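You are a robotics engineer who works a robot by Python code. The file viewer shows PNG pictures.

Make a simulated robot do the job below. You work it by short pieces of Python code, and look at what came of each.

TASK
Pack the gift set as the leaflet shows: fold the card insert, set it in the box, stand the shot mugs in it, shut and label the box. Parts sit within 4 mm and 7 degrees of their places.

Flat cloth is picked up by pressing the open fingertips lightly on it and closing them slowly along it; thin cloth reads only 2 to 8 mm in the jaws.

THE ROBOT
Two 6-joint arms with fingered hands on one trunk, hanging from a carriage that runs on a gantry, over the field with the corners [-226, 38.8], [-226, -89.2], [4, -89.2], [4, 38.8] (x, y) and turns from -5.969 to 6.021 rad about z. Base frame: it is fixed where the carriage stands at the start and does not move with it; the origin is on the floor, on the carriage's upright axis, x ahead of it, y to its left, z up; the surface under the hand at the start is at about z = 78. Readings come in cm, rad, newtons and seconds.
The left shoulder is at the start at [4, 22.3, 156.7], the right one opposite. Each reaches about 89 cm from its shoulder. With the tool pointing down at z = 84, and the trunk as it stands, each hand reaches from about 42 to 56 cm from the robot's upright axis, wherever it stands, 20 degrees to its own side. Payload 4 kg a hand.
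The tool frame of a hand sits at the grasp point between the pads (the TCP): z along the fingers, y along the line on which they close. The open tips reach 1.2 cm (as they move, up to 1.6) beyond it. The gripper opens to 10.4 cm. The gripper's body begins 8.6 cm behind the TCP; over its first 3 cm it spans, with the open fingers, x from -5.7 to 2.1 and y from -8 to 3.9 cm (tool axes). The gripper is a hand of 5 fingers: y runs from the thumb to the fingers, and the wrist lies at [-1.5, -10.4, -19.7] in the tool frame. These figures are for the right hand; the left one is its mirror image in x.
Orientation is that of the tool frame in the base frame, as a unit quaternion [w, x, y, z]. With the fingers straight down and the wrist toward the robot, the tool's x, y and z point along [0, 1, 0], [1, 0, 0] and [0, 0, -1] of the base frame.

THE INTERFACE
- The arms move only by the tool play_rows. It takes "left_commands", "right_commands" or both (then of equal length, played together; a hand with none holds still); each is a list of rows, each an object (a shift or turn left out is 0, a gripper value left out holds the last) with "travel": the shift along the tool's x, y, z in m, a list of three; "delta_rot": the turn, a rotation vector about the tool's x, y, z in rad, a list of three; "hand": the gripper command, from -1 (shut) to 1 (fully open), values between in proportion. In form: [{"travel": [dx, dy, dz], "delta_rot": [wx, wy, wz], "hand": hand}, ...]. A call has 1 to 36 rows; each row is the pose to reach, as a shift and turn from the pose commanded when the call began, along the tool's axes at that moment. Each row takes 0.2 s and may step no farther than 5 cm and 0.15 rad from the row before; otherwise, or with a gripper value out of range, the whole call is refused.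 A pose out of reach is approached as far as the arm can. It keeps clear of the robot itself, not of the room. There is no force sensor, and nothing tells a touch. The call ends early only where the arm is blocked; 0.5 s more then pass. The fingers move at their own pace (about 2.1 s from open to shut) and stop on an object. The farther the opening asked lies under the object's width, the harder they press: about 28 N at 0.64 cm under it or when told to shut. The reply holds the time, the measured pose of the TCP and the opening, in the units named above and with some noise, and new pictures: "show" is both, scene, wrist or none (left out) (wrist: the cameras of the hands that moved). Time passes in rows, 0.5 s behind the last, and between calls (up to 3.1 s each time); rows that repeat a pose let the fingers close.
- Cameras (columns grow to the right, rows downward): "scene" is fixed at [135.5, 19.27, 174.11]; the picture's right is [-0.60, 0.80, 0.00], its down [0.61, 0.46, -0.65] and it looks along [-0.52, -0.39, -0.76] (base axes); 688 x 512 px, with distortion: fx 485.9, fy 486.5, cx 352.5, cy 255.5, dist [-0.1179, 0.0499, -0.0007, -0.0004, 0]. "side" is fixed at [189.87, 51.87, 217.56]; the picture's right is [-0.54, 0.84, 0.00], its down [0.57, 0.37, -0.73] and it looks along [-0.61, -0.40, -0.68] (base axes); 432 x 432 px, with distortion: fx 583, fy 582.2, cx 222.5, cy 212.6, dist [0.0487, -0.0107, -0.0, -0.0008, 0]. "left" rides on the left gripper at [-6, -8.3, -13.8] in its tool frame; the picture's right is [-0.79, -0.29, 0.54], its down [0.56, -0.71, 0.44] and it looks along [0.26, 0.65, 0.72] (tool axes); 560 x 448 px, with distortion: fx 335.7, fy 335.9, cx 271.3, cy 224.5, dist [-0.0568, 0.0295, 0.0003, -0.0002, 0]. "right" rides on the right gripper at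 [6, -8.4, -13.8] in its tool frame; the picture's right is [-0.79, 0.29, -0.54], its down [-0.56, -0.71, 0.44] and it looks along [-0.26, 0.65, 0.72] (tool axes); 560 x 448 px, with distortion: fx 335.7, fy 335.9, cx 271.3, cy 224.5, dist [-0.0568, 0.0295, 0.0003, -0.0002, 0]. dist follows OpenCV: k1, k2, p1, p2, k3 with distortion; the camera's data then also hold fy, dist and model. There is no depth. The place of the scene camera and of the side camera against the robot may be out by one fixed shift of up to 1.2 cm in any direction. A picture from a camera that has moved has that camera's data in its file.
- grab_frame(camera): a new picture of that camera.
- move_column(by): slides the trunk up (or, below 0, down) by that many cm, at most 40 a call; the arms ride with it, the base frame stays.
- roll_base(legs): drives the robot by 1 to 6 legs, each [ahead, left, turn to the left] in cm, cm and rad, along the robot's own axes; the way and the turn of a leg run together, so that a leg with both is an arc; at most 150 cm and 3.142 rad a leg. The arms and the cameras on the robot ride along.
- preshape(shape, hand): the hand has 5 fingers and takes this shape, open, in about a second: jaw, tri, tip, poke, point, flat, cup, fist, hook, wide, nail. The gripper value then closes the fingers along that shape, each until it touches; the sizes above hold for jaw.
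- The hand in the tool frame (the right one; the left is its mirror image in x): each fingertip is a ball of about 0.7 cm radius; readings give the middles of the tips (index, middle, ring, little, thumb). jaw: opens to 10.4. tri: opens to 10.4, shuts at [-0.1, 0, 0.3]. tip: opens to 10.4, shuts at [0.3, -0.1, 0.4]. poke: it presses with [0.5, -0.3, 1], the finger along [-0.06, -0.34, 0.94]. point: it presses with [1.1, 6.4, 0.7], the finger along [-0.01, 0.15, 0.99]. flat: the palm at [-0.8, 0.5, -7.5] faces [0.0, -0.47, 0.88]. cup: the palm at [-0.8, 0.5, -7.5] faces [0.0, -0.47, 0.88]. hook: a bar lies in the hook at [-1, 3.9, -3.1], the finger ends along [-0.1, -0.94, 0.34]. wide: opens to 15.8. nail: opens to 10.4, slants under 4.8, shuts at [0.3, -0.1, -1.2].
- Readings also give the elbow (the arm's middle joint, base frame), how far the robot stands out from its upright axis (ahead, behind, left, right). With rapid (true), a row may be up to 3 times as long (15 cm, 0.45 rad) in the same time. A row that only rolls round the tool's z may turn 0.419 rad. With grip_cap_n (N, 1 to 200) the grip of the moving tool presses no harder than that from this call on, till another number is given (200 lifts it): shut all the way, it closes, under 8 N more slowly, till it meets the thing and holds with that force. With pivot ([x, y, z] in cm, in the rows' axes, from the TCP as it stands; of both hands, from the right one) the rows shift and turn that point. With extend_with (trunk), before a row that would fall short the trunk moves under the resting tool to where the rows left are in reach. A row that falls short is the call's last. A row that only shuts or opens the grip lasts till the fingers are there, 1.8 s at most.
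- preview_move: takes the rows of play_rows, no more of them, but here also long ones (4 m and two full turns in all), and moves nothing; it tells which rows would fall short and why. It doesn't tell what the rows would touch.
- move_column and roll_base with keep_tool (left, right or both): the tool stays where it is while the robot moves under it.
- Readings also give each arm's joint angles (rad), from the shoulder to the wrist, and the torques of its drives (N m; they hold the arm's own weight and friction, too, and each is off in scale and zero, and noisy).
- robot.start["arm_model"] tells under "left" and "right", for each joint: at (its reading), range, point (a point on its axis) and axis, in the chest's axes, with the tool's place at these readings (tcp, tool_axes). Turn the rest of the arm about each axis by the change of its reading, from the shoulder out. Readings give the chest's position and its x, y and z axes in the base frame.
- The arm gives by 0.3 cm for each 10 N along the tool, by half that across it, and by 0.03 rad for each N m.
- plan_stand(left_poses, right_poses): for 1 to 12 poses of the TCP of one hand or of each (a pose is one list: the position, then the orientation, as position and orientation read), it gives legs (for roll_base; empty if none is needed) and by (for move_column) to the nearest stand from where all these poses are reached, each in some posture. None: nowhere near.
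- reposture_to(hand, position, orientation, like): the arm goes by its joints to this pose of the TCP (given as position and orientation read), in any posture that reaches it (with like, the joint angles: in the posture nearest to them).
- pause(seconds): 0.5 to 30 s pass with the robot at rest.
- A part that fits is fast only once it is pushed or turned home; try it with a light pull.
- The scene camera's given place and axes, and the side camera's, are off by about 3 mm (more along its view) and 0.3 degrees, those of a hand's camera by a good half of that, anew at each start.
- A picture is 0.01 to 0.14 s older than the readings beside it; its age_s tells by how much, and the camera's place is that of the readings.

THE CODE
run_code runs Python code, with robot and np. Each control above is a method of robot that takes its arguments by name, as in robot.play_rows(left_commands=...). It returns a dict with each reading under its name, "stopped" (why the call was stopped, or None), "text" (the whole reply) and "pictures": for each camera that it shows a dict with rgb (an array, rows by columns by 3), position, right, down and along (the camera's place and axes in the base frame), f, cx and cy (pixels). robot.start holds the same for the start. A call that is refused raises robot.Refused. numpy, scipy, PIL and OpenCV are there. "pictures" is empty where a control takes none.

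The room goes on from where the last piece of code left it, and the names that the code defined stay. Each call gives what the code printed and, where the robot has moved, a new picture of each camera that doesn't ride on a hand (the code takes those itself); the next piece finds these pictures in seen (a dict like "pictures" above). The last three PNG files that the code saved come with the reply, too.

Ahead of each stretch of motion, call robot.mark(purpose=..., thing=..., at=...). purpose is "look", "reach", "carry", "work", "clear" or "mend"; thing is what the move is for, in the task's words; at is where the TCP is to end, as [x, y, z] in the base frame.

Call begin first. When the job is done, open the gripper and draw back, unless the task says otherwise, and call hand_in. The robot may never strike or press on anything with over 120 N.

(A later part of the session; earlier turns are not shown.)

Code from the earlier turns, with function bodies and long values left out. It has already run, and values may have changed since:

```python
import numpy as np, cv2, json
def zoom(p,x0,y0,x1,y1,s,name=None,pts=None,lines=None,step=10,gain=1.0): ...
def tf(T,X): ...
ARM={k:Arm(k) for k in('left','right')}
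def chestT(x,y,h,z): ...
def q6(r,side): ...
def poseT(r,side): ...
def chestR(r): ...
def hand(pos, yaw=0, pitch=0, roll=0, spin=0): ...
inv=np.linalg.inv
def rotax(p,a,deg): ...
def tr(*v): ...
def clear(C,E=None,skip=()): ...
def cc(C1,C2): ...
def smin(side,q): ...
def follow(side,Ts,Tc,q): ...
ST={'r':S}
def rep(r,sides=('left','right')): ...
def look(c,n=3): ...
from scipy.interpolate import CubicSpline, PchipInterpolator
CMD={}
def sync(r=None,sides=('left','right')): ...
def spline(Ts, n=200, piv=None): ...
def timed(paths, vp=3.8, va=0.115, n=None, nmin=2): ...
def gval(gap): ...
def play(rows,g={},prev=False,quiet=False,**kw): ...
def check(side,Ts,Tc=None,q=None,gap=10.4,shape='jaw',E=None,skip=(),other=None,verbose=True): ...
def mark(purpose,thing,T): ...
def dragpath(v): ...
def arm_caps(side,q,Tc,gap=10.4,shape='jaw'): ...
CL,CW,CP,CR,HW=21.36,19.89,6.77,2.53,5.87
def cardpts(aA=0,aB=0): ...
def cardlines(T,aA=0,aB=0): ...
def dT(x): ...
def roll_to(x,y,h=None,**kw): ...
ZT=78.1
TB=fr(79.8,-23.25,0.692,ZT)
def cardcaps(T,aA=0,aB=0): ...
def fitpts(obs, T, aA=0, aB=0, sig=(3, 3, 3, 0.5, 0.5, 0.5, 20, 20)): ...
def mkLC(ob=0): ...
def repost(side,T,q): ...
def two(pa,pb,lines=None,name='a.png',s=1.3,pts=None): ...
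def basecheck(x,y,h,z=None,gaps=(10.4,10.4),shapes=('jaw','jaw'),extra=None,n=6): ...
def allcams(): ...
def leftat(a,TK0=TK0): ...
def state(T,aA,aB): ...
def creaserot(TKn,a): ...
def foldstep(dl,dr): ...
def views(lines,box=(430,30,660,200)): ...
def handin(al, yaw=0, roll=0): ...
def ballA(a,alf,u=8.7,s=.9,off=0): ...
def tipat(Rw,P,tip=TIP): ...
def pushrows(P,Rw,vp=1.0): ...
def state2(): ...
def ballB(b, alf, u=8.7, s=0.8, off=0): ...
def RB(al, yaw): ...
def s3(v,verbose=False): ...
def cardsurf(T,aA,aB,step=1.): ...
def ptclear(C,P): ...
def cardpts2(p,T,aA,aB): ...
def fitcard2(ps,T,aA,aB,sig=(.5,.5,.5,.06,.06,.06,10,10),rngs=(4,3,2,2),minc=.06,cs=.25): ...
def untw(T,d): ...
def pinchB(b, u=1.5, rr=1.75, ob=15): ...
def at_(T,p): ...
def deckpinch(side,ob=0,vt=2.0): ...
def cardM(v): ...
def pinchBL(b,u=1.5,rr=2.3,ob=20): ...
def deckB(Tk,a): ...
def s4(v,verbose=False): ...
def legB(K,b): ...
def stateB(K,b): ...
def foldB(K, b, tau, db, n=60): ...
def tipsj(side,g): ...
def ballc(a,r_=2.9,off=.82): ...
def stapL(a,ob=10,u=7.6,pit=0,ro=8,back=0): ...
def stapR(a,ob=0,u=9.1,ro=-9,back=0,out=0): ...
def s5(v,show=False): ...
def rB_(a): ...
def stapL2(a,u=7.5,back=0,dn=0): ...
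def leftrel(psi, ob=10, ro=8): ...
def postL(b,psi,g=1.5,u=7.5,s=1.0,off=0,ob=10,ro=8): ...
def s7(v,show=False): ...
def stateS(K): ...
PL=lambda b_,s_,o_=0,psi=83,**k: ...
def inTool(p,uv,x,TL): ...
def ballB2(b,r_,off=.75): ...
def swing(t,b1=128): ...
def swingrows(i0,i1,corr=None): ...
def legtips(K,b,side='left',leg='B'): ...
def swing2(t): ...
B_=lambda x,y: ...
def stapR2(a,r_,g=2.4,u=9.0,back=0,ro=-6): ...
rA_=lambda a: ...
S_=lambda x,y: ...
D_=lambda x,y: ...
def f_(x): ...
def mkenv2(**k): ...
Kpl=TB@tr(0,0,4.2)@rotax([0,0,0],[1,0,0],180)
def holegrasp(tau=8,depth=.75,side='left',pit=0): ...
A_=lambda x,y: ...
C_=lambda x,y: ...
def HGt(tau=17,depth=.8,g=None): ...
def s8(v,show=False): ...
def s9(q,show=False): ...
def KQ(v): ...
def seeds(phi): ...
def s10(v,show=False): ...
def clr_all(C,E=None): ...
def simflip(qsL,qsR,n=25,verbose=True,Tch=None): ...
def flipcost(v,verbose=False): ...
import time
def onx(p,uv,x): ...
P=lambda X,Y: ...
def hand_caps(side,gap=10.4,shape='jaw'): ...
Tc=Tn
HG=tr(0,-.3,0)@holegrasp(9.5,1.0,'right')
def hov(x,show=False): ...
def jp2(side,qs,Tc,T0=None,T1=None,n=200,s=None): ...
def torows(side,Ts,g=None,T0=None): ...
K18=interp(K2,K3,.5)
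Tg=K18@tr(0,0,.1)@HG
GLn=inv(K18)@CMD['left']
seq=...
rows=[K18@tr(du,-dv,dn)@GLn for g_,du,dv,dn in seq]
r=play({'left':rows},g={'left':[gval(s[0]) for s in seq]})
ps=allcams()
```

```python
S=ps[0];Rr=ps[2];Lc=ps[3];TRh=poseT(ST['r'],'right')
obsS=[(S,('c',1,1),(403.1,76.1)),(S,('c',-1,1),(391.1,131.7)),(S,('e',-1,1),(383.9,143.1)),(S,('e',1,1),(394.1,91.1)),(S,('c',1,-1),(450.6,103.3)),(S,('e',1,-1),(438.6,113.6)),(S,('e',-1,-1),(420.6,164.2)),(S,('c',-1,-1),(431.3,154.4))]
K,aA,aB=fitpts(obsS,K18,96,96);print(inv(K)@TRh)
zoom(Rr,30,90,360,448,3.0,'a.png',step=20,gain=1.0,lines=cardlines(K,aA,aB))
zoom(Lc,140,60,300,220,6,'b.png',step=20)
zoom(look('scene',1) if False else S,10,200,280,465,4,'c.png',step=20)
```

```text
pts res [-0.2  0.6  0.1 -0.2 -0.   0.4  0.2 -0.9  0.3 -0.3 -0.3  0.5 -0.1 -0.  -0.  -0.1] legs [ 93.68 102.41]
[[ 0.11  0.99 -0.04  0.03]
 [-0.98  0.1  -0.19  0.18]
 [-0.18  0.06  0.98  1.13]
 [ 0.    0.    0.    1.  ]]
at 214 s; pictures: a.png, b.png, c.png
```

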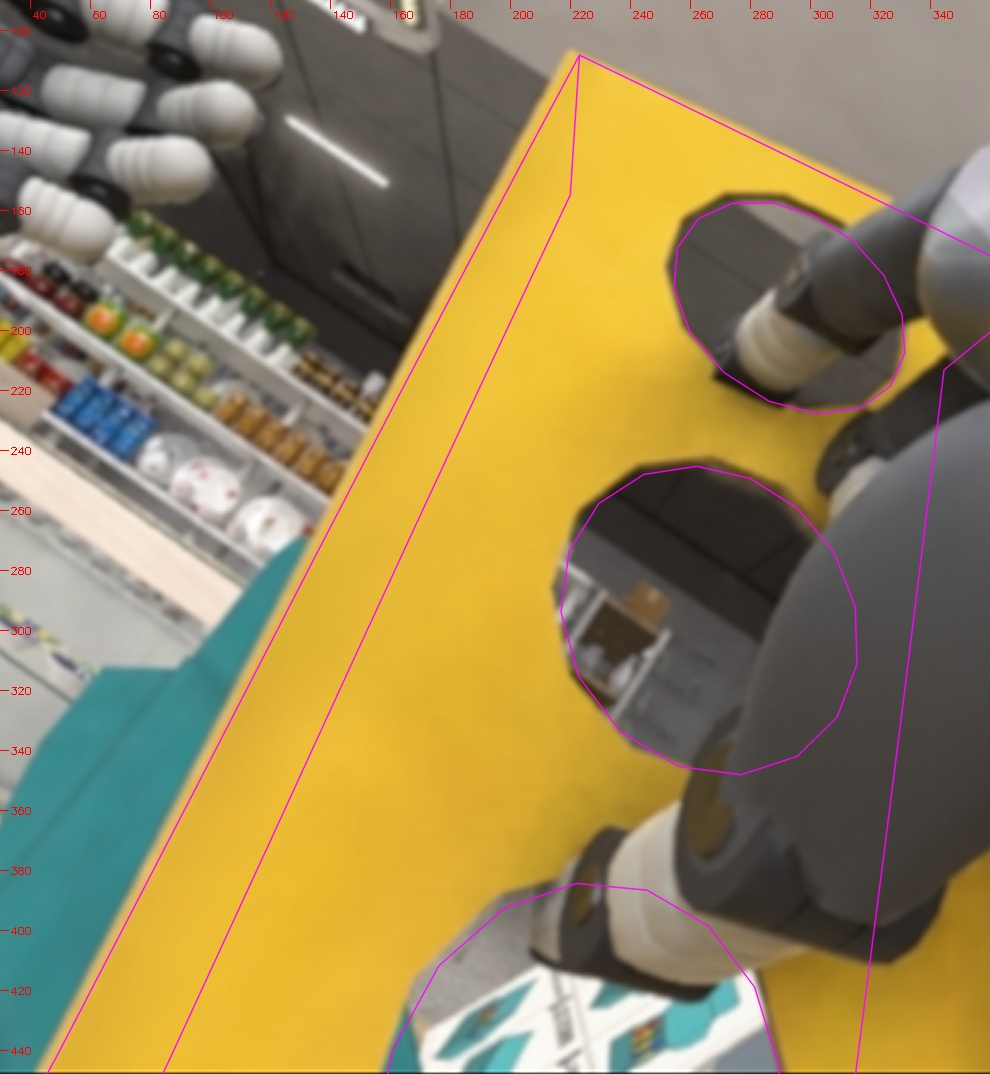

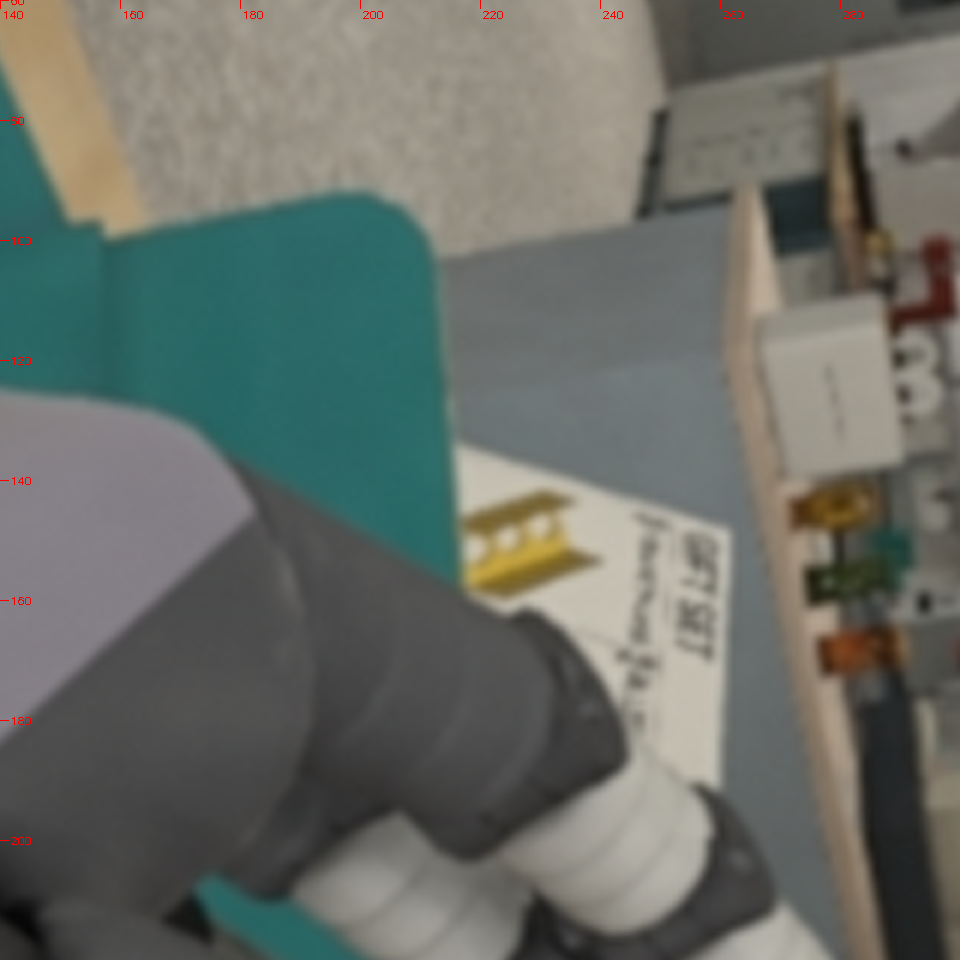

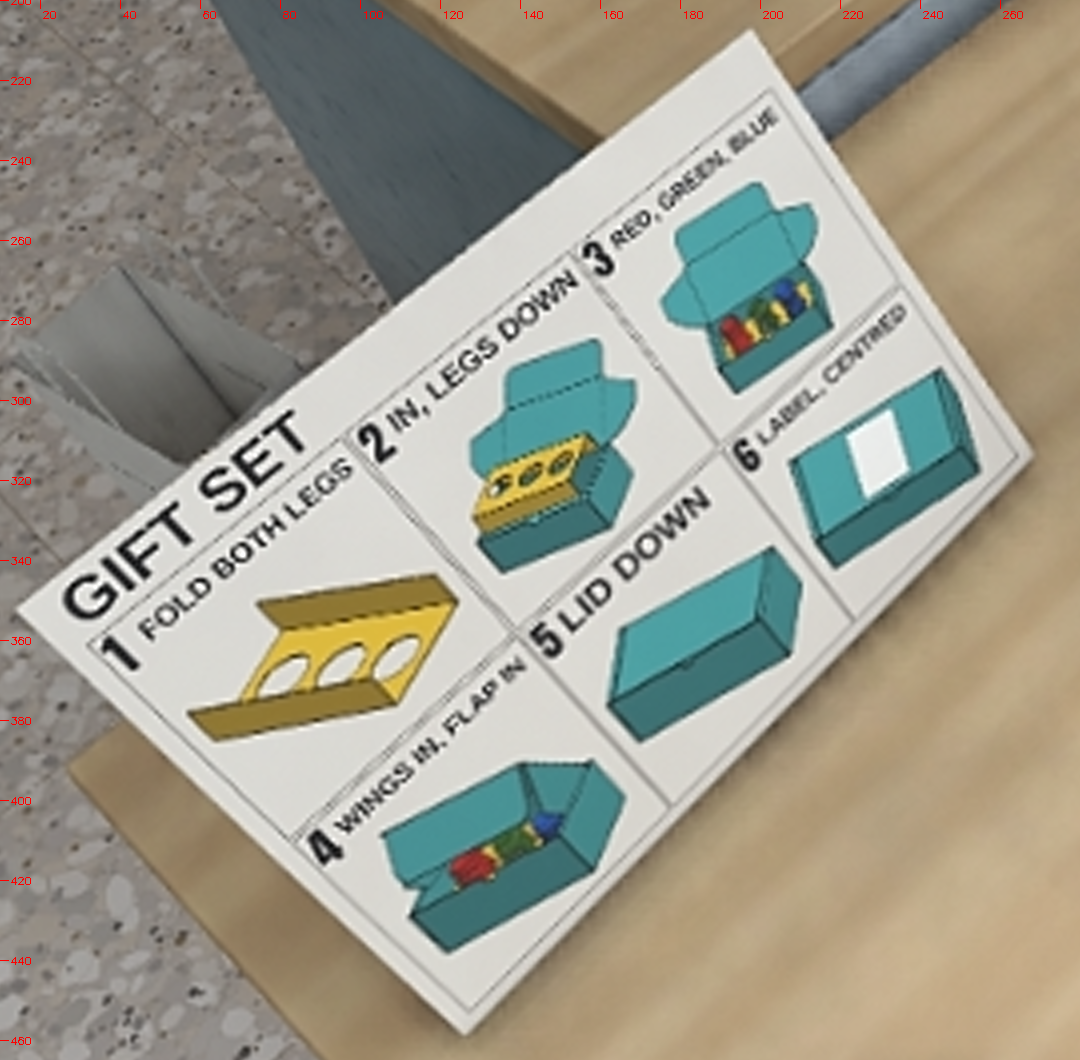

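```python
K19=K.copy();Hn=inv(K19)@TRh
MUG={'red':(56.15,-38.85),'green':(44.7,-8.7),'blue':(73.45,-4.2)};HOLE={n:tf(TB,[u,0,0])[:2] for n,u in(('red',-CP),('green',0),('blue',CP))}
ZG=ZT+6.2
E0=mkenv2(mugs=False)
def best_yaw(xy,T_,yaws,dzs,E,z0=ZG):
    out=[]
    for yw in yaws:
        Ts=[hand([xy[0],xy[1],z0+dz],yaw=yw) for dz in dzs]
        q,e=ARM['right'].ik(inv(T_)@Ts[0],np.array([.5,.45,1.2,.55,-1.1,0]),it=50)
        if e>.1:continue
        Q=follow('right',Ts,T_,q)
        if Q is None:continue
        m=min(ARM['right'].margin(v) for v in Q);s=min(smin('right',v) for v in Q)
        c=min(clear(arm_caps('right',v,T_,6,'tri'),E,skip=[('f','table'),('th','table')])[0] for v in Q)
        out.append((round(min(m/.25,s/5,c[0]/2),2),yw,round(m,2),round(s,1),c,Q[-1].round(1)))
    return sorted(out,key=lambda o:-o[0])
for y,h,z in[(-22,30,128),(-22,40,130),(-22,40,135),(-22,50,134),(-28,45,132)]:
    T_=chestT(3.7,y,np.radians(h),z);print('---',y,h,z)
    for n in MUG:
        a=best_yaw(MUG[n],T_,range(-20,121,20),(10,0),E0);b=best_yaw(HOLE[n],T_,range(50,141,15),(10,5,0),E0)
        print(n,'pick',a[:1],[x[1] for x in a if x[0]>.8]);print('   place',b[:1],[x[1] for x in b if x[0]>.7])
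```

```text
--- -22 30 128
red pick [(np.float64(0.68), -20, np.float64(0.17), np.float64(4.3), (7.8, 'palm', 'wingN2'), array([-0.2,  0.3,  2.1, -0.2, -1.5,  1. ]))] []
   place [(0.7, 95, np.float64(0.25), np.float64(5.4), (1.4, 'th', 'wallN'), array([ 0.7,  0.4,  1. ,  1. , -1.6, -1.3]))] []
green pick [] []
   place [(1.1, 65, np.float64(0.53), np.float64(5.8), (2.2, 'fore', 'flap'), array([ 0.7,  0.3,  0.9,  0.7, -1.3, -0.9]))] [65]
blue pick [(np.float64(1.12), 40, np.float64(0.28), np.float64(9.4), (5.1, 'wristB', 'flap'), array([ 0.7, -0.1,  1. , -0. , -1.1, -0.1]))] [40, 20]
   place [] []
--- -22 40 130
red pick [] []
   place [(0.7, 95, np.float64(0.47), np.float64(6.0), (1.4, 'th', 'wallN'), array([ 0.4,  0.7,  1.2,  1.2, -1.4, -1.2]))] []
green pick [(np.float64(0.52), 80, np.float64(0.13), np.float64(5.3), (7.9, 'elbow', 'printer'), array([-0.1, -0.2,  2.1,  0.2, -1.5, -0.7]))] []
   place [(1.2, 65, np.float64(0.65), np.float64(6.8), (2.4, 'wristA', 'flap'), array([ 0.5,  0.6,  1.1,  0.9, -1.2, -0.7]))] [65, 80]
blue pick [(np.float64(1.95), 40, np.float64(0.49), np.float64(10.2), (5.0, 'wristB', 'flap'), array([ 0.5,  0.1,  1.2,  0.1, -1.1, -0. ]))] [40, 20, 0, -20]
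   place [(-0.05, 65, np.float64(0.33), np.float64(0.3), (-0.1, 'f1', 'wallF'), array([ 1. ,  0.5,  0.4,  0.8, -1. , -1.1]))] []
--- -22 40 135
red pick [(-2.4, -20, np.float64(0.19), np.float64(2.2), (-4.8, 'elbow', 'roll'), array([-0.5,  0.5,  2. , -0.2, -1.3,  1.4]))] []
   place [(0.7, 95, np.float64(0.52), np.float64(4.9), (1.4, 'th', 'wallN'), array([ 0.5,  0.6,  0.9,  1.2, -1.4, -1.4]))] []
green pick [(np.float64(0.69), 80, np.float64(0.17), np.float64(6.4), (8.1, 'th', 'printer'), array([-0.1, -0.2,  2. ,  0.3, -1.4, -0.8]))] []
   place [(np.float64(1.07), 65, np.float64(0.74), np.float64(5.4), (2.7, 'fore', 'flap'), array([ 0.5,  0.5,  0.9,  0.9, -1.1, -0.9]))] [65]
blue pick [(np.float64(1.82), 40, np.float64(0.48), np.float64(9.1), (5.0, 'wristB', 'flap'), array([ 0.5,  0.1,  1.1,  0.1, -0.9, -0. ]))] [40, 20, 0, -20]
   place [] []
--- -22 50 134
red pick [] []
   place [(0.7, 95, np.float64(0.83), np.float64(4.0), (1.4, 'th', 'wallN'), array([ 0.1,  0.9,  1.2,  1.6, -1.2, -1.3]))] []
green pick [(np.float64(0.93), 120, np.float64(0.23), np.float64(5.7), (9.5, 'th', 'printer'), array([-0.1,  0.2,  2. ,  0.8, -1.6, -1. ]))] [120]
   place [(np.float64(1.12), 65, np.float64(1.02), np.float64(5.6), (2.3, 'wristA', 'flap'), array([ 0.2,  0.8,  1.2,  1.2, -0.9, -0.7]))] [65, 80]
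blue pick [(np.float64(1.95), 20, np.float64(0.62), np.float64(9.7), (5.6, 'palm', 'flap'), array([ 0.3,  0.2,  1.3, -0.1, -1.1,  0.5]))] [20, 0, 40, -20]
   place [(-0.1, 65, np.float64(0.61), np.float64(2.6), (-0.2, 'f1', 'wallF'), array([ 0.6,  0.7,  0.6,  1.1, -1. , -1. ]))] []
--- -28 45 132
red pick [(-2.6, -20, np.float64(0.11), np.float64(2.5), (-5.2, 'elbow', 'roll'), array([-0.5,  0.4,  2.1, -0.3, -1.4,  1.4]))] []
   place [(0.7, 95, np.float64(0.56), np.float64(6.2), (1.4, 'th', 'wallN'), array([ 0.4,  0.7,  1.2,  1.2, -1.4, -1.2]))] []
green pick [(np.float64(0.49), 100, np.float64(0.12), np.float64(6.2), (7.6, 'elbow', 'printer'), array([ 0. , -0.1,  2. ,  0.4, -1.6, -0.9]))] []
   place [(1.15, 65, np.float64(0.72), np.float64(6.7), (2.3, 'wristA', 'flap'), array([ 0.5,  0.6,  1.1,  0.9, -1.1, -0.7]))] [65, 80]
blue pick [(np.float64(1.91), 40, np.float64(0.49), np.float64(9.6), (5.0, 'wristB', 'flap'), array([ 0.6,  0.1,  1.1,  0. , -1. ,  0.1]))] [40, 20, 0, -20]
   place [(-0.55, 50, np.float64(0.68), np.float64(4.2), (-1.1, 'fore', 'flap'), array([ 0.7,  0.4,  0.7,  0.6, -0.9, -0.5]))] []
at 214 s; pictures: none, as the robot has not moved
```

```python
def mugT(xy,yaw,rho=0,pit=0,z=ZG):
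    T=hand([0,0,0],yaw=yaw,pitch=pit)@rotax([0,0,0],[0,1,0],rho)
    return tipat(T[:3,:3],[xy[0],xy[1],z],np.array([-.1,0,.35]))
T_=mugT((0,0),129.6,-25);print(T_, tf(T_,[-1.5,-10.4,-19.7]))
SEEDS=[np.array([.5,.45,1.2,.55,-1.1,0]),np.array([0,.2,1.9,.8,-1.2,-1.])]
def scan(xy,T_,yaws,dzs,E,rho,pit,side='right',cw=1.5):
    out=[];iT=inv(T_);q=SEEDS[0]
    for yw in yaws:
        Ts=[tr(0,0,dz)@mugT(xy,yw,rho,pit) for dz in dzs]
        q,e=ARM[side].ik(iT@Ts[0],q,it=30)
        if e>.1:q=SEEDS[0];continue
        Q=follow(side,Ts,T_,q)
        if Q is None:continue
        m=min(ARM[side].margin(v) for v in Q);s=min(smin(side,v) for v in Q)
        if min(m/.25,s/4.5)<.45:continue
        c=min(clear(arm_caps(side,v,T_,5.6,'tri'),E,skip=[('f','table'),('th','table')])[0] for v in Q)
        out.append((round(float(min(m/.25,s/4.5,c[0]/cw)),2),yw,round(float(m),2),round(float(s),1),c))
    return max(out,key=lambda o:o[0]) if out else (-9,)
t0=time.time()
for y,h,z in[(-22,35,128),(-22,45,128),(-22,55,130)]:
    T_=chestT(3.7,y,np.radians(h),z);print('---',y,h,z)
    for n in MUG:
        o=[]
        for rho in(-30,-15,0,15):
          for pit in(0,12):
            b=scan(HOLE[n],T_,range(60,141,20),(10,0),E0,rho,pit)
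            if b[0]<.4:continue
            a=scan(MUG[n],T_,range(-20,161,20),(10,0),E0,rho,pit);o.append((min(a[0],b[0]),rho,pit,a,b))
        for x in sorted(o,key=lambda x:-x[0])[:2]:print(n,x)
print(time.time()-t0)
```

```text
[[-0.7  -0.64  0.33 -0.18]
 [-0.58  0.77  0.27 -0.15]
 [-0.42  0.   -0.91 84.57]
 [ 0.    0.    0.    1.  ]] [  1.08 -12.61 103.06]
--- -22 35 128
red (0.67, -30, 0, (0.75, 0, 0.19, 6.7, (2.9, 'palm', 'wingN2')), (0.67, 120, 0.64, 7.1, (1.0, 'f0', 'lid')))
red (0.67, -15, 12, (0.99, -20, 0.25, 7.0, (5.1, 'fore', 'printer')), (0.67, 120, 0.32, 4.2, (1.0, 'th', 'front')))
green (0.73, -30, 12, (0.81, 140, 0.2, 6.3, (4.4, 'cam', 'printer')), (0.73, 100, 0.87, 6.6, (1.1, 'f0', 'lid')))
green (0.73, 15, 12, (0.81, 80, 0.2, 5.9, (3.9, 'elbow', 'printer')), (0.73, 60, 0.68, 4.3, (1.1, 'fc', 'front')))
blue (0.73, -30, 12, (1.68, 80, 0.42, 8.5, (4.3, 'wristB', 'flap')), (0.73, 100, 0.73, 3.7, (1.1, 'f0', 'lid')))
blue (0.53, -15, 12, (1.55, 60, 0.39, 9.0, (5.2, 'wristB', 'flap')), (0.53, 80, 0.77, 4.4, (0.8, 'f1', 'wallF')))
--- -22 45 128
red (-9, -30, 0, (-9,), (0.4, 140, 0.61, 4.3, (0.6, 'f0', 'wallN')))
red (-9, -15, 0, (-9,), (1.0, 140, 0.26, 4.9, (1.5, 'f0', 'wallN')))
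green (0.79, 0, 12, (0.79, 120, 0.2, 5.9, (6.2, 'elbow', 'printer')), (1.24, 60, 0.88, 5.6, (2.7, 'fc', 'front')))
green (0.78, -15, 12, (0.78, 140, 0.2, 5.9, (6.5, 'elbow', 'printer')), (1.2, 80, 0.87, 5.5, (1.8, 'f0', 'lid')))
blue (0.73, -30, 12, (1.86, 80, 0.65, 8.4, (4.3, 'elbow', 'printer')), (0.73, 100, 0.99, 5.2, (1.1, 'f0', 'lid')))
blue (0.67, -30, 0, (2.14, 80, 0.58, 9.6, (5.2, 'elbow', 'printer')), (0.67, 120, 0.59, 3.2, (1.0, 'f0', 'lid')))
--- -22 55 130
red (-9, -15, 12, (-9,), (0.4, 140, 0.28, 2.3, (0.6, 'th', 'front')))
red (-9, 0, 0, (-9,), (0.75, 140, 0.23, 3.4, (1.3, 'f1', 'lid')))
green (0.73, 0, 0, (0.73, 140, 0.18, 4.8, (7.8, 'elbow', 'printer')), (0.85, 100, 0.66, 3.8, (1.5, 'f0', 'lid')))
green (0.6, -15, 0, (0.6, 160, 0.15, 4.4, (9.6, 'elbow', 'printer')), (0.73, 120, 0.72, 3.4, (1.1, 'f0', 'lid')))
blue (0.73, -30, 12, (1.95, 20, 0.52, 8.8, (6.2, 'elbow', 'printer')), (0.73, 100, 0.75, 3.6, (1.1, 'f0', 'lid')))
blue (0.67, -30, 0, (2.09, 40, 0.6, 9.4, (6.6, 'elbow', 'printer')), (0.67, 120, 0.86, 3.9, (1.0, 'f0', 'lid')))
10.480129718780518
at 214 s; pictures: none, as the robot has not moved
```

```python
Tc=chestR(ST['r']);qR=q6(ST['r'],'right');iHn=inv(Hn)
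def Kbox(u,v,z): 
    T=Kpl.copy();T[:3,3]=tf(TB,[u,v,0]);T[2,3]=z;return T
CLn=arm_caps('left',q6(ST['r'],'left'),Tc,7)
for u,v,z in[(-14,-8,119),(-18,-8,119),(-12,-10,118),(-20,-6,120)]:
    TP=Kbox(u,v,z)@Hn;q,e=ARM['right'].ik(inv(Tc)@TP,np.array([.5,0,1.5,.3,-1.5,-.5]),it=60);print(u,v,z,TP[:3,3],q,e)
    for h in(0,12,24,35):
        T_=chestT(3.7,-22,np.radians(h),151.67);q,e=ARM['right'].ik(inv(T_)@TP,q,it=60)
        print('   ',h,q,round(e,2),round(smin('right',q),1),clear(arm_caps('right',q,T_,7.5,'tip')+cardcaps(TP@iHn,94,102))[0])
    T2=chestT(3.7,-22,np.radians(35),129);print('   low',clear(arm_caps('right',q,T2,7.5,'tip')+cardcaps(tr(0,0,-22.67)@TP@iHn,94,102))[:2],clear(arm_caps('left',q6(ST['r'],'left'),T2,7))[0])
```

```text
-14 -8 119 [ 74.26 -38.47 117.87] [ 0.99 -0.04  0.84  0.42 -1.41 -0.48] 0.010291371828330289
    0 [ 0.98 -0.04  0.85  0.42 -1.41 -0.48] 0.0 5.8 (12.5, 'card', 'flap')
    12 [ 0.76  0.23  1.24  0.57 -1.53 -0.32] 0.0 8.8 (12.5, 'card', 'flap')
    24 [ 0.5   0.59  1.51  0.84 -1.47 -0.09] 0.01 8.4 (7.2, 'elbow', 'roll')
    35 [ 0.02  1.14  1.7   1.22 -1.04  0.18] 0.01 4.5 (5.3, 'elbow', 'roll')
   low [(-2.7, 'elbow', 'roll'), (2.3, 'elbow', 'post')] (10.5, 'elbow', 'table')
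-18 -8 119 [ 71.18 -41.02 117.87] [ 0.86  0.01  1.1   0.45 -1.53 -0.45] 0.0005283213228724596
    0 [ 0.85  0.01  1.1   0.45 -1.53 -0.45] 0.0 8.1 (12.5, 'card', 'flap')
    12 [ 0.65  0.3   1.42  0.65 -1.58 -0.27] 0.0 9.7 (10.1, 'elbow', 'roll')
    24 [ 0.34  0.73  1.66  0.96 -1.41 -0.01] 0.01 7.6 (2.7, 'elbow', 'roll')
    35 [-0.8   1.98  1.8   1.71 -0.11  0.41] 2.06 0.5 (12.5, 'card', 'flap')
   low [(5.9, 'card', 'wallN'), (6.6, 'elbow', 'roll')] (10.5, 'elbow', 'table')
-12 -10 118 [ 77.08 -38.73 116.87] [ 1.16 -0.03  0.47  0.44 -1.22 -0.56] 0.2884772351672558
    0 [ 1.26 -0.03  0.26  0.47 -1.13 -0.62] 0.32 0.1 (13.6, 'card', 'flap')
    12 [ 2.97  1.33  0.03  2.86 -2.01 -3.  ] 118.75 0.7 (13.6, 'card', 'flap')
    24 [ 2.97  1.65  0.03 -1.78 -2.01  0.33] 89.41 0.1 (4.6, 'f0', 'roll')
    35 [ 2.97  1.65  0.03 -1.56 -2.01  0.21] 72.02 0.1 (0.3, 'f0', 'roll')
   low [(-4.2, 'elbow', 'roll'), (-0.9, 'elbow', 'post')] (10.5, 'elbow', 'table')
-20 -6 120 [ 68.37 -40.76 118.87] [ 0.77  0.    1.3   0.44 -1.63 -0.4 ] 5.0937349156233416e-05
    0 [ 0.76  0.    1.3   0.45 -1.63 -0.4 ] 0.0 9.9 (11.8, 'card', 'flap')
    12 [ 0.57  0.32  1.58  0.67 -1.64 -0.19] 0.0 9.9 (8.9, 'elbow', 'roll')
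    24 [ 0.24  0.8   1.81  1.01 -1.38  0.1 ] 0.01 6.7 (1.0, 'elbow', 'roll')
    35 [-0.5   1.68  1.95  1.45 -0.48  0.46] 7.88 1.7 (11.8, 'card', 'flap')
   low [(-1.7, 'elbow', 'roll'), (3.0, 'elbow', 'post')] (10.5, 'elbow', 'table')
at 214 s; pictures: none, as the robot has not moved
```

```python
TH=chestT(3.6,-22,np.radians(34),151.67);TLo=chestT(3.6,-22,np.radians(34),129)
print(basecheck(3.66,-22.03,34,gaps=(7,7.5),shapes=('jaw','tip'),extra=cardcaps(K19,94,102)))
TP=Kbox(-2,-4.5,119)@Hn;qP,e=ARM['right'].ik(inv(TH)@TP,np.array([.6,.4,1.3,.6,-1.3,-.2]),it=60);print(qP,e)
for T_ in(TH,chestT(3.6,-22,np.radians(34),140),TLo):
    Kx=T_@ARM['right'].fk(qP)@iHn;print(clear(arm_caps('right',qP,T_,7.5,'tip')+cardcaps(Kx,94,102)))
def simR(qs,T_,n=15,other=None):
    qs=np.array(qs);Q=PchipInterpolator(np.linspace(0,1,len(qs)),qs)(np.linspace(0,1,n))
    for q in Q:
        Kx=T_@ARM['right'].fk(q)@iHn;C=arm_caps('right',q,T_,7.5,'tip');D=cardcaps(Kx,94,102)
        print(q.round(2),Kx[:3,3].round(0),Kx[:3,2].round(1),round(smin('right',q),1),clear(C+D)[0],cc(C+D,other) if other else '')
simR([qR,qP],TH,other=arm_caps('left',q6(ST['r'],'left'),TH,7))
```

```text
[(9.8, 'card', 'wingN2', 'x', 7), (11.1, 'card', 'green', 'x', 9), (11.1, 'card', 'wingN2', 'x', 8)]
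[ 0.62  0.58  1.29  0.74 -1.39 -0.07] 0.016932154295986306
[(10.0, 'card', 'flap'), (16.1, 'elbow', 'roll'), (16.3, 'card', 'lid')]
[(5.3, 'card', 'flap'), (7.1, 'card', 'lid'), (7.9, 'card', 'wingN0')]
[(5.3, 'card', 'lid'), (5.3, 'card', 'wingN0'), (5.3, 'card', 'wingN1')]
[-0.33 -0.15  1.73  2.37 -0.53 -2.58] [ 44.  -1. 109.] [ 0.8  0.6 -0.3] 3.6 (13.4, 'card', 'green') (6.1, 'card', 'th')
[-0.26 -0.1   1.7   2.26 -0.59 -2.4 ] [ 45.   0. 109.] [ 0.7  0.7 -0.3] 3.9 (13.6, 'card', 'green') (5.9, 'card', 'th')
[-0.2  -0.04  1.67  2.14 -0.65 -2.22] [ 46.   0. 109.] [ 0.6  0.7 -0.3] 4.3 (13.5, 'card', 'green') (6.0, 'card', 'f1')
[-0.13  0.01  1.64  2.02 -0.71 -2.04] [ 47.   1. 108.] [ 0.5  0.8 -0.3] 4.6 (12.9, 'card', 'green') (5.9, 'card', 'f1')
[-0.06  0.06  1.61  1.91 -0.78 -1.86] [ 49.   0. 108.] [ 0.4  0.8 -0.4] 5.0 (12.0, 'card', 'green') (6.5, 'card', 'f1')
[ 0.01  0.11  1.57  1.79 -0.84 -1.68] [ 51.  -1. 107.] [ 0.3  0.8 -0.5] 5.5 (10.9, 'card', 'green') (7.8, 'card', 'f2')
[ 0.08  0.16  1.54  1.67 -0.9  -1.5 ] [ 54.  -2. 107.] [ 0.3  0.8 -0.6] 5.9 (9.1, 'wristB', 'flap') (10.0, 'card', 'f2')
[ 0.14  0.22  1.51  1.56 -0.96 -1.32] [ 57.  -4. 107.] [ 0.2  0.7 -0.7] 6.4 (6.1, 'wristB', 'flap') (13.2, 'card', 'f2')
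[ 0.21  0.27  1.48  1.44 -1.02 -1.14] [ 60.  -6. 107.] [ 0.2  0.6 -0.8] 6.8 (5.0, 'wristB', 'flap') (17.3, 'card', 'f2')
[ 0.28  0.32  1.45  1.32 -1.08 -0.96] [ 64.  -9. 107.] [ 0.1  0.5 -0.8] 7.3 (3.7, 'card', 'flap') (22.0, 'card', 'f2')
[ 0.35  0.37  1.42  1.21 -1.14 -0.78] [ 67. -12. 109.] [ 0.1  0.4 -0.9] 7.7 (-0.2, 'card', 'flap') (27.3, 'card', 'f2')
[ 0.42  0.43  1.39  1.09 -1.21 -0.61] [ 71. -16. 110.] [ 0.1  0.3 -1. ] 8.1 (0.3, 'card', 'flap') (33.3, 'card', 'f2')
[ 0.48  0.48  1.35  0.97 -1.27 -0.43] [ 75. -19. 113.] [ 0.1  0.2 -1. ] 8.3 (1.6, 'card', 'flap') (35.0, 'upper', 'upper')
[ 0.55  0.53  1.32  0.86 -1.33 -0.25] [ 78. -24. 116.] [ 0.   0.1 -1. ] 8.2 (4.6, 'card', 'flap') (35.0, 'upper', 'upper')
[ 0.62  0.58  1.29  0.74 -1.39 -0.07] [ 81. -28. 119.] [ 0.  0. -1.] 7.8 (10.0, 'card', 'flap') (35.0, 'upper', 'upper')
at 214 s; pictures: none, as the robot has not moved
```

```python
mark('carry','card insert',TH@inv(Tc)@TRh)
h0=np.arctan2(Tc[1,0],Tc[0,0])
r=rep(robot.roll_base(legs=[[0.,0.,float(np.radians(34)-h0)]]));sync();Tc=chestR(r);print(r['right_fingertips'])
qR=q6(r,'right');qP,e=ARM['right'].ik(inv(Tc)@TP,qP,it=60)
mP=(qR+qP)/2+np.array([.13,.1,.12,0,0,0])
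simR([qR,mP,qP],Tc,other=arm_caps('left',q6(r,'left'),Tc,7))
p=look('right',1);zoom(p,0,0,560,448,1.6,'a.png',step=40,lines=cardlines(poseT(r,'right')@iHn,94,102))
```

```text
t 215.8 stopped None base [3.77, -22.02, 0.602] chest [3.65, -22.02, 151.67]
left [36.67, 13.37, 114.99] [0.736, 0.103, 0.546, -0.388] gap 6.81 q [-0.18  0.14  1.77  1.93 -0.64  0.3 ]
right [44.31, 0.04, 108.62] [0.22, 0.267, 0.786, 0.513] gap 7.25 q [-0.33 -0.15  1.73  2.38 -0.53 -2.58]
[[0.91, 4.11, 0.4], [-1.01, -0.23, -5.9], [-2.76, -0.48, -6.42], [-4.36, -0.76, -6.98], [-0.08, -4.69, 0.33]]
[-0.33 -0.15  1.73  2.38 -0.53 -2.58] [ 43.  -0. 109.] [ 0.8  0.6 -0.3] 3.6 (13.6, 'card', 'green') (6.2, 'card', 'th')
[-0.23 -0.07  1.73  2.26 -0.59 -2.4 ] [ 46.   1. 111.] [ 0.7  0.7 -0.2] 3.9 (15.9, 'card', 'green') (7.6, 'card', 'th')
[-0.13  0.01  1.72  2.14 -0.65 -2.22] [ 49.   1. 113.] [ 0.6  0.8 -0.2] 4.3 (17.5, 'card', 'green') (9.2, 'card', 'f1')
[-0.04  0.08  1.71  2.03 -0.71 -2.04] [ 52.   1. 115.] [ 0.5  0.8 -0.2] 4.7 (16.5, 'wristB', 'flap') (10.8, 'card', 'f1')
[ 0.05  0.15  1.7   1.91 -0.77 -1.86] [ 54.   1. 116.] [ 0.5  0.8 -0.3] 5.1 (12.5, 'wristB', 'flap') (12.6, 'card', 'f0')
[ 0.13  0.21  1.68  1.8  -0.83 -1.68] [ 57.  -0. 117.] [ 0.4  0.9 -0.3] 5.6 (10.0, 'wristB', 'flap') (14.6, 'card', 'f0')
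[ 0.2   0.27  1.66  1.68 -0.9  -1.5 ] [ 60.  -2. 117.] [ 0.4  0.8 -0.4] 6.0 (9.6, 'wristB', 'flap') (17.2, 'card', 'f0')
[ 0.26  0.33  1.64  1.57 -0.96 -1.32] [ 63.  -3. 118.] [ 0.3  0.8 -0.5] 6.5 (9.6, 'card', 'flap') (20.2, 'card', 'f1')
[ 0.32  0.37  1.61  1.45 -1.02 -1.14] [ 66.  -6. 118.] [ 0.3  0.7 -0.7] 7.0 (6.5, 'card', 'flap') (23.7, 'card', 'f1')
[ 0.38  0.42  1.58  1.33 -1.08 -0.96] [ 69.  -9. 119.] [ 0.3  0.6 -0.8] 7.5 (3.7, 'card', 'flap') (28.0, 'card', 'f1')
[ 0.44  0.46  1.54  1.22 -1.14 -0.78] [ 72. -12. 119.] [ 0.3  0.5 -0.8] 8.0 (4.8, 'card', 'flap') (32.8, 'card', 'f1')
[ 0.48  0.51  1.49  1.1  -1.2  -0.6 ] [ 75. -16. 119.] [ 0.2  0.3 -0.9] 8.4 (3.6, 'card', 'flap') (35.0, 'upper', 'upper')
[ 0.53  0.54  1.43  0.99 -1.26 -0.42] [ 78. -20. 119.] [ 0.2  0.2 -1. ] 8.5 (5.4, 'card', 'flap') (35.0, 'upper', 'upper')
[ 0.57  0.57  1.37  0.87 -1.33 -0.23] [ 80. -24. 119.] [ 0.1  0.1 -1. ] 8.3 (7.9, 'card', 'flap') (35.0, 'upper', 'upper')
[ 0.6   0.6   1.31  0.76 -1.39 -0.05] [ 81. -28. 119.] [-0. -0. -1.] 7.8 (10.0, 'card', 'flap') (35.0, 'upper', 'upper')
at 216 s; pictures: scene, side, a.png
```

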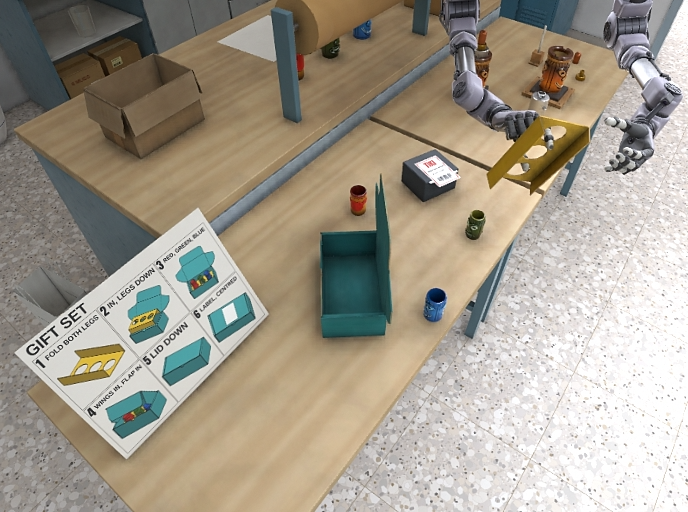

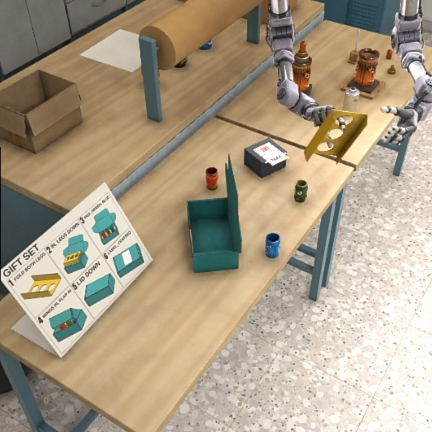

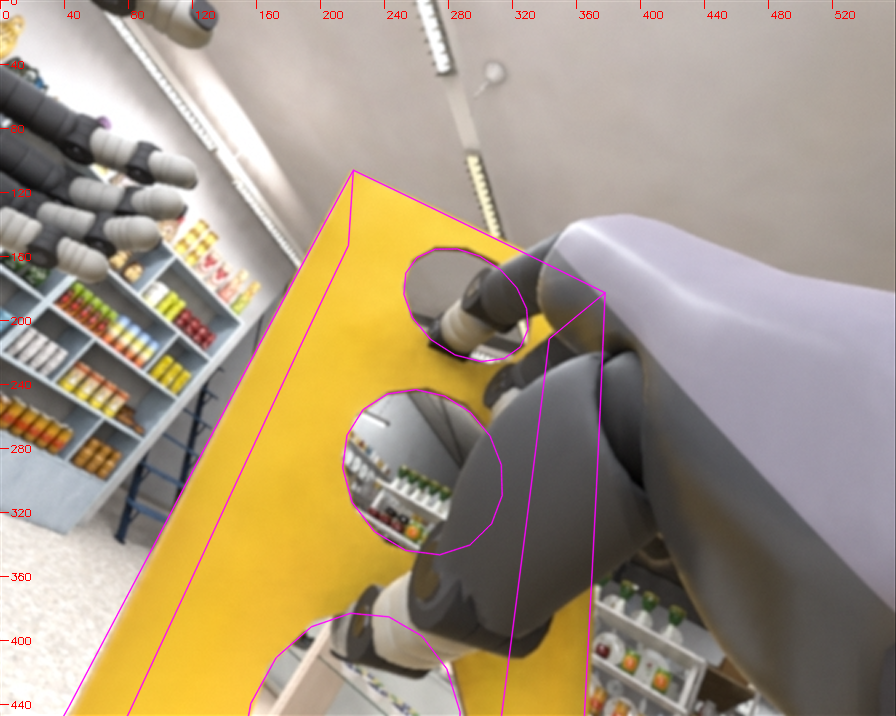

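```python
mP=(qR+qP)/2+np.array([.14,.12,.15,0,0,0])
rows=timed({'right':jp2('right',[qR,mP,qP],Tc,CMD['right'],TP)},va=.125)
print(len(rows['right']),min(clear(cardcaps(T@iHn,94,102))[0] for T in rows['right']))
Q=check('right',rows['right'],gap=7.5,shape='tip')
mark('carry','card insert',TP)
r=play(rows);print(r['right_fingertips'])
ps=[look('scene',2),look('side',2),look('right',1),None];Kc=poseT(r,'right')@iHn
zoom(ps[2],0,0,560,448,1.6,'a.png',step=40,lines=cardlines(Kc,94,102));zoom(ps[0],230,90,450,350,4,'b.png',step=20,lines=cardlines(Kc,94,102))
```

```text
21 (4.6, 'card', 'flap')
right n 21 ikerr 0.02 margin 0.27 smin 3.8 maxstep 0.19 clear (9.7, 'th', 'flap', 12) other None qend [ 0.6   0.6   1.31  0.76 -1.39 -0.05]
t 220.5 stopped None base [3.78, -22.02, 0.604] chest [3.67, -22.02, 151.67]
right [81.5, -27.96, 117.98] [-0.095, 0.47, 0.877, 0.016] gap 7.25 q [ 0.61  0.6   1.3   0.76 -1.38 -0.07]
right meas-cmd [0.23 0.16 0.11] [-0.   -0.16  0.16]
[[0.91, 4.11, 0.4], [-1.01, -0.23, -5.9], [-2.76, -0.48, -6.42], [-4.26, -0.66, -7.02], [-0.06, -4.61, 0.32]]
at 220 s; pictures: scene, side, a.png, b.png
```

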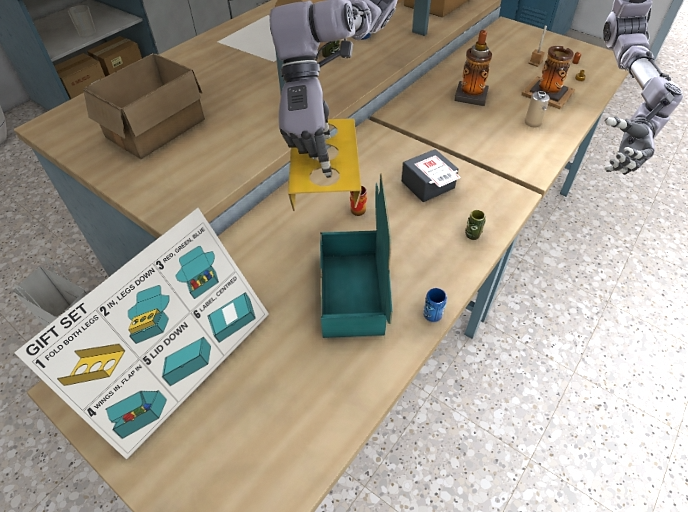

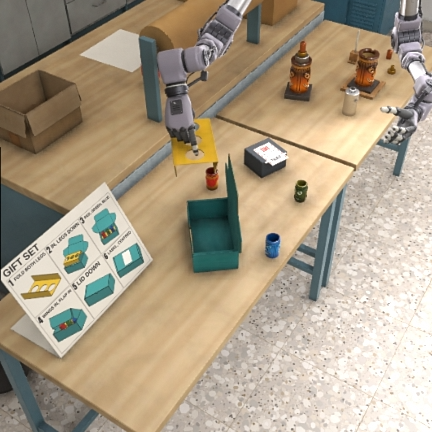

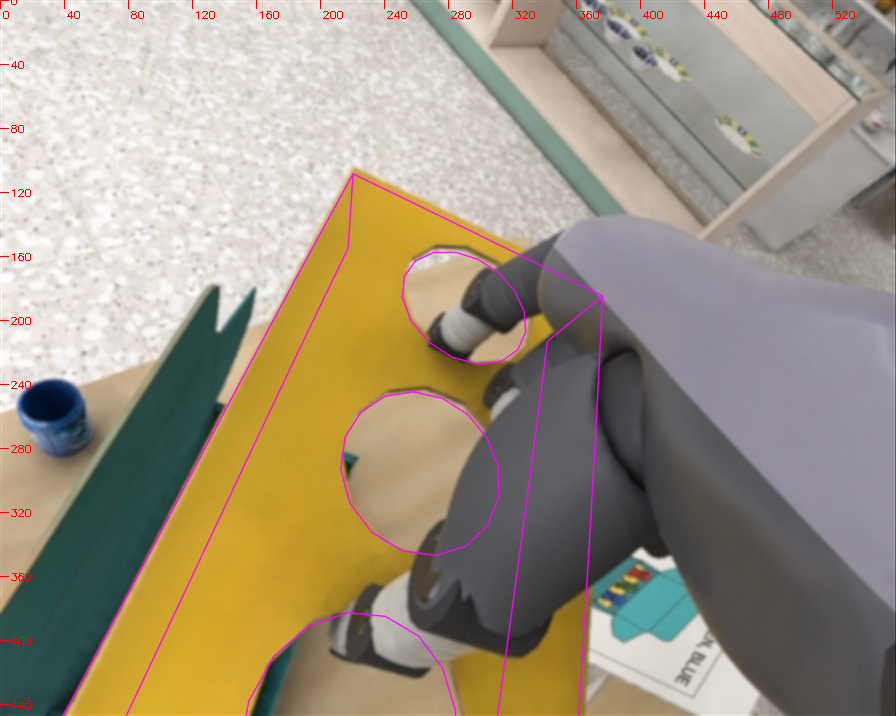

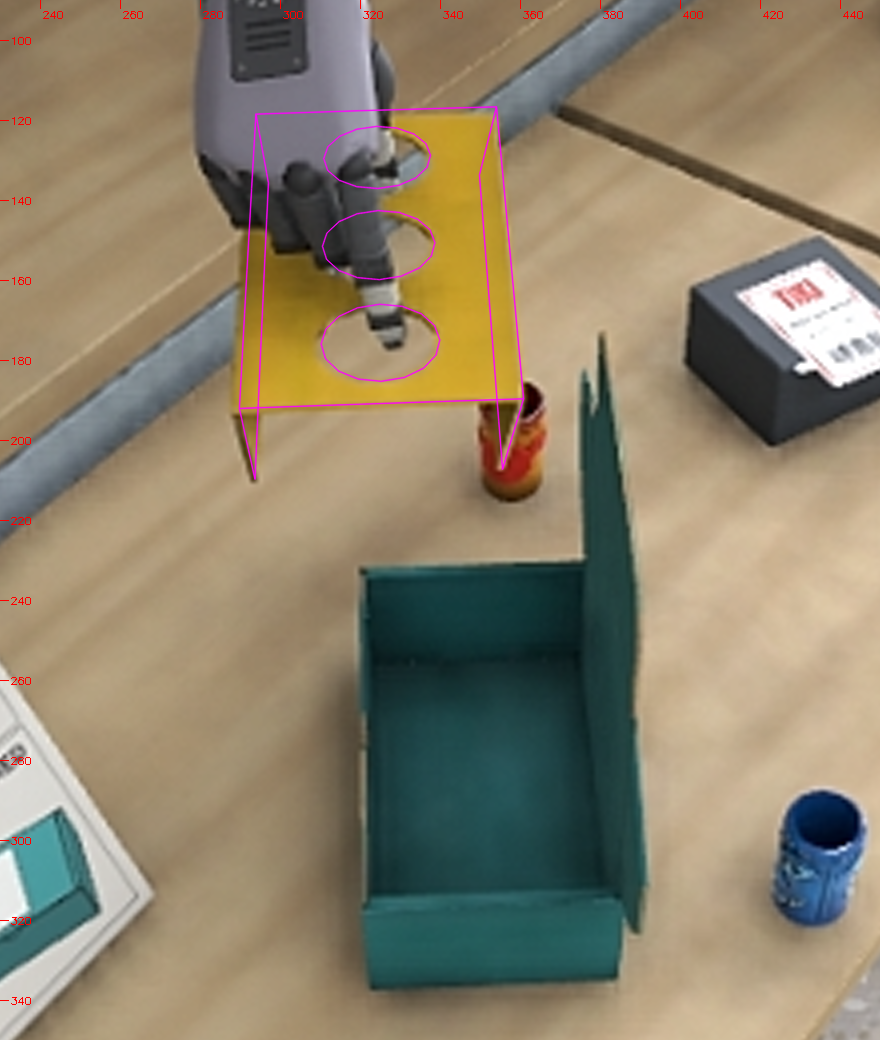

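```python
Tc=chestR(ST['r'])
bc=basecheck(Tc[0,3],Tc[1,3],np.degrees(np.arctan2(Tc[1,0],Tc[0,0])),129,gaps=(7,7.5),shapes=('jaw','tip'),extra=cardcaps(Kc,94,102));print(bc)
assert bc[0][0]>3
mark('carry','card insert',tr(0,0,129-Tc[2,3])@CMD['right'])
r=rep(robot.move_column(by=float(129-Tc[2,3])));sync();Tc=chestR(r)
ps=[look('scene',3),look('side',3),look('right',2),None];Kc=poseT(r,'right')@iHn
def boxlines(T=None):
    T=TB if T is None else T
    return [tf(T,[[-a,-b,z],[a,-b,z],[a,b,z],[-a,b,z],[-a,-b,z]]) for a,b,z in((12.35,6.95,8.23),(11.5,6.72,8.23))]+[tf(T,[[12.35,-6.95,8.23],[12.35,-6.95,0],[12.35,6.95,0],[12.35,6.95,8.23]])]
zoom(ps[2],0,0,560,448,1.6,'a.png',step=40,lines=cardlines(Kc,94,102)+boxlines());zoom(ps[0],260,100,420,350,4.5,'b.png',step=20,lines=cardlines(Kc,94,102)+boxlines());zoom(ps[1],150,90,280,280,5.5,'c.png',step=20,lines=cardlines(Kc,94,102)+boxlines())
```

```text
[(5.3, 'card', 'flap', 'x', 15), (5.3, 'card', 'flap', 'x', 16), (5.3, 'card', 'lid', 'x', 17)]
t 223.7 stopped None base [3.78, -22.02, 0.604] chest [3.78, -22.11, 128.99]
left [36.73, 13.34, 92.37] [0.736, 0.102, 0.545, -0.388] gap 6.81 q [-0.18  0.14  1.77  1.93 -0.64  0.3 ]
right [81.59, -28.06, 95.3] [-0.095, 0.469, 0.878, 0.016] gap 7.25 q [ 0.61  0.6   1.29  0.75 -1.39 -0.07]
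at 224 s; pictures: scene, side, a.png, b.png, c.png
```

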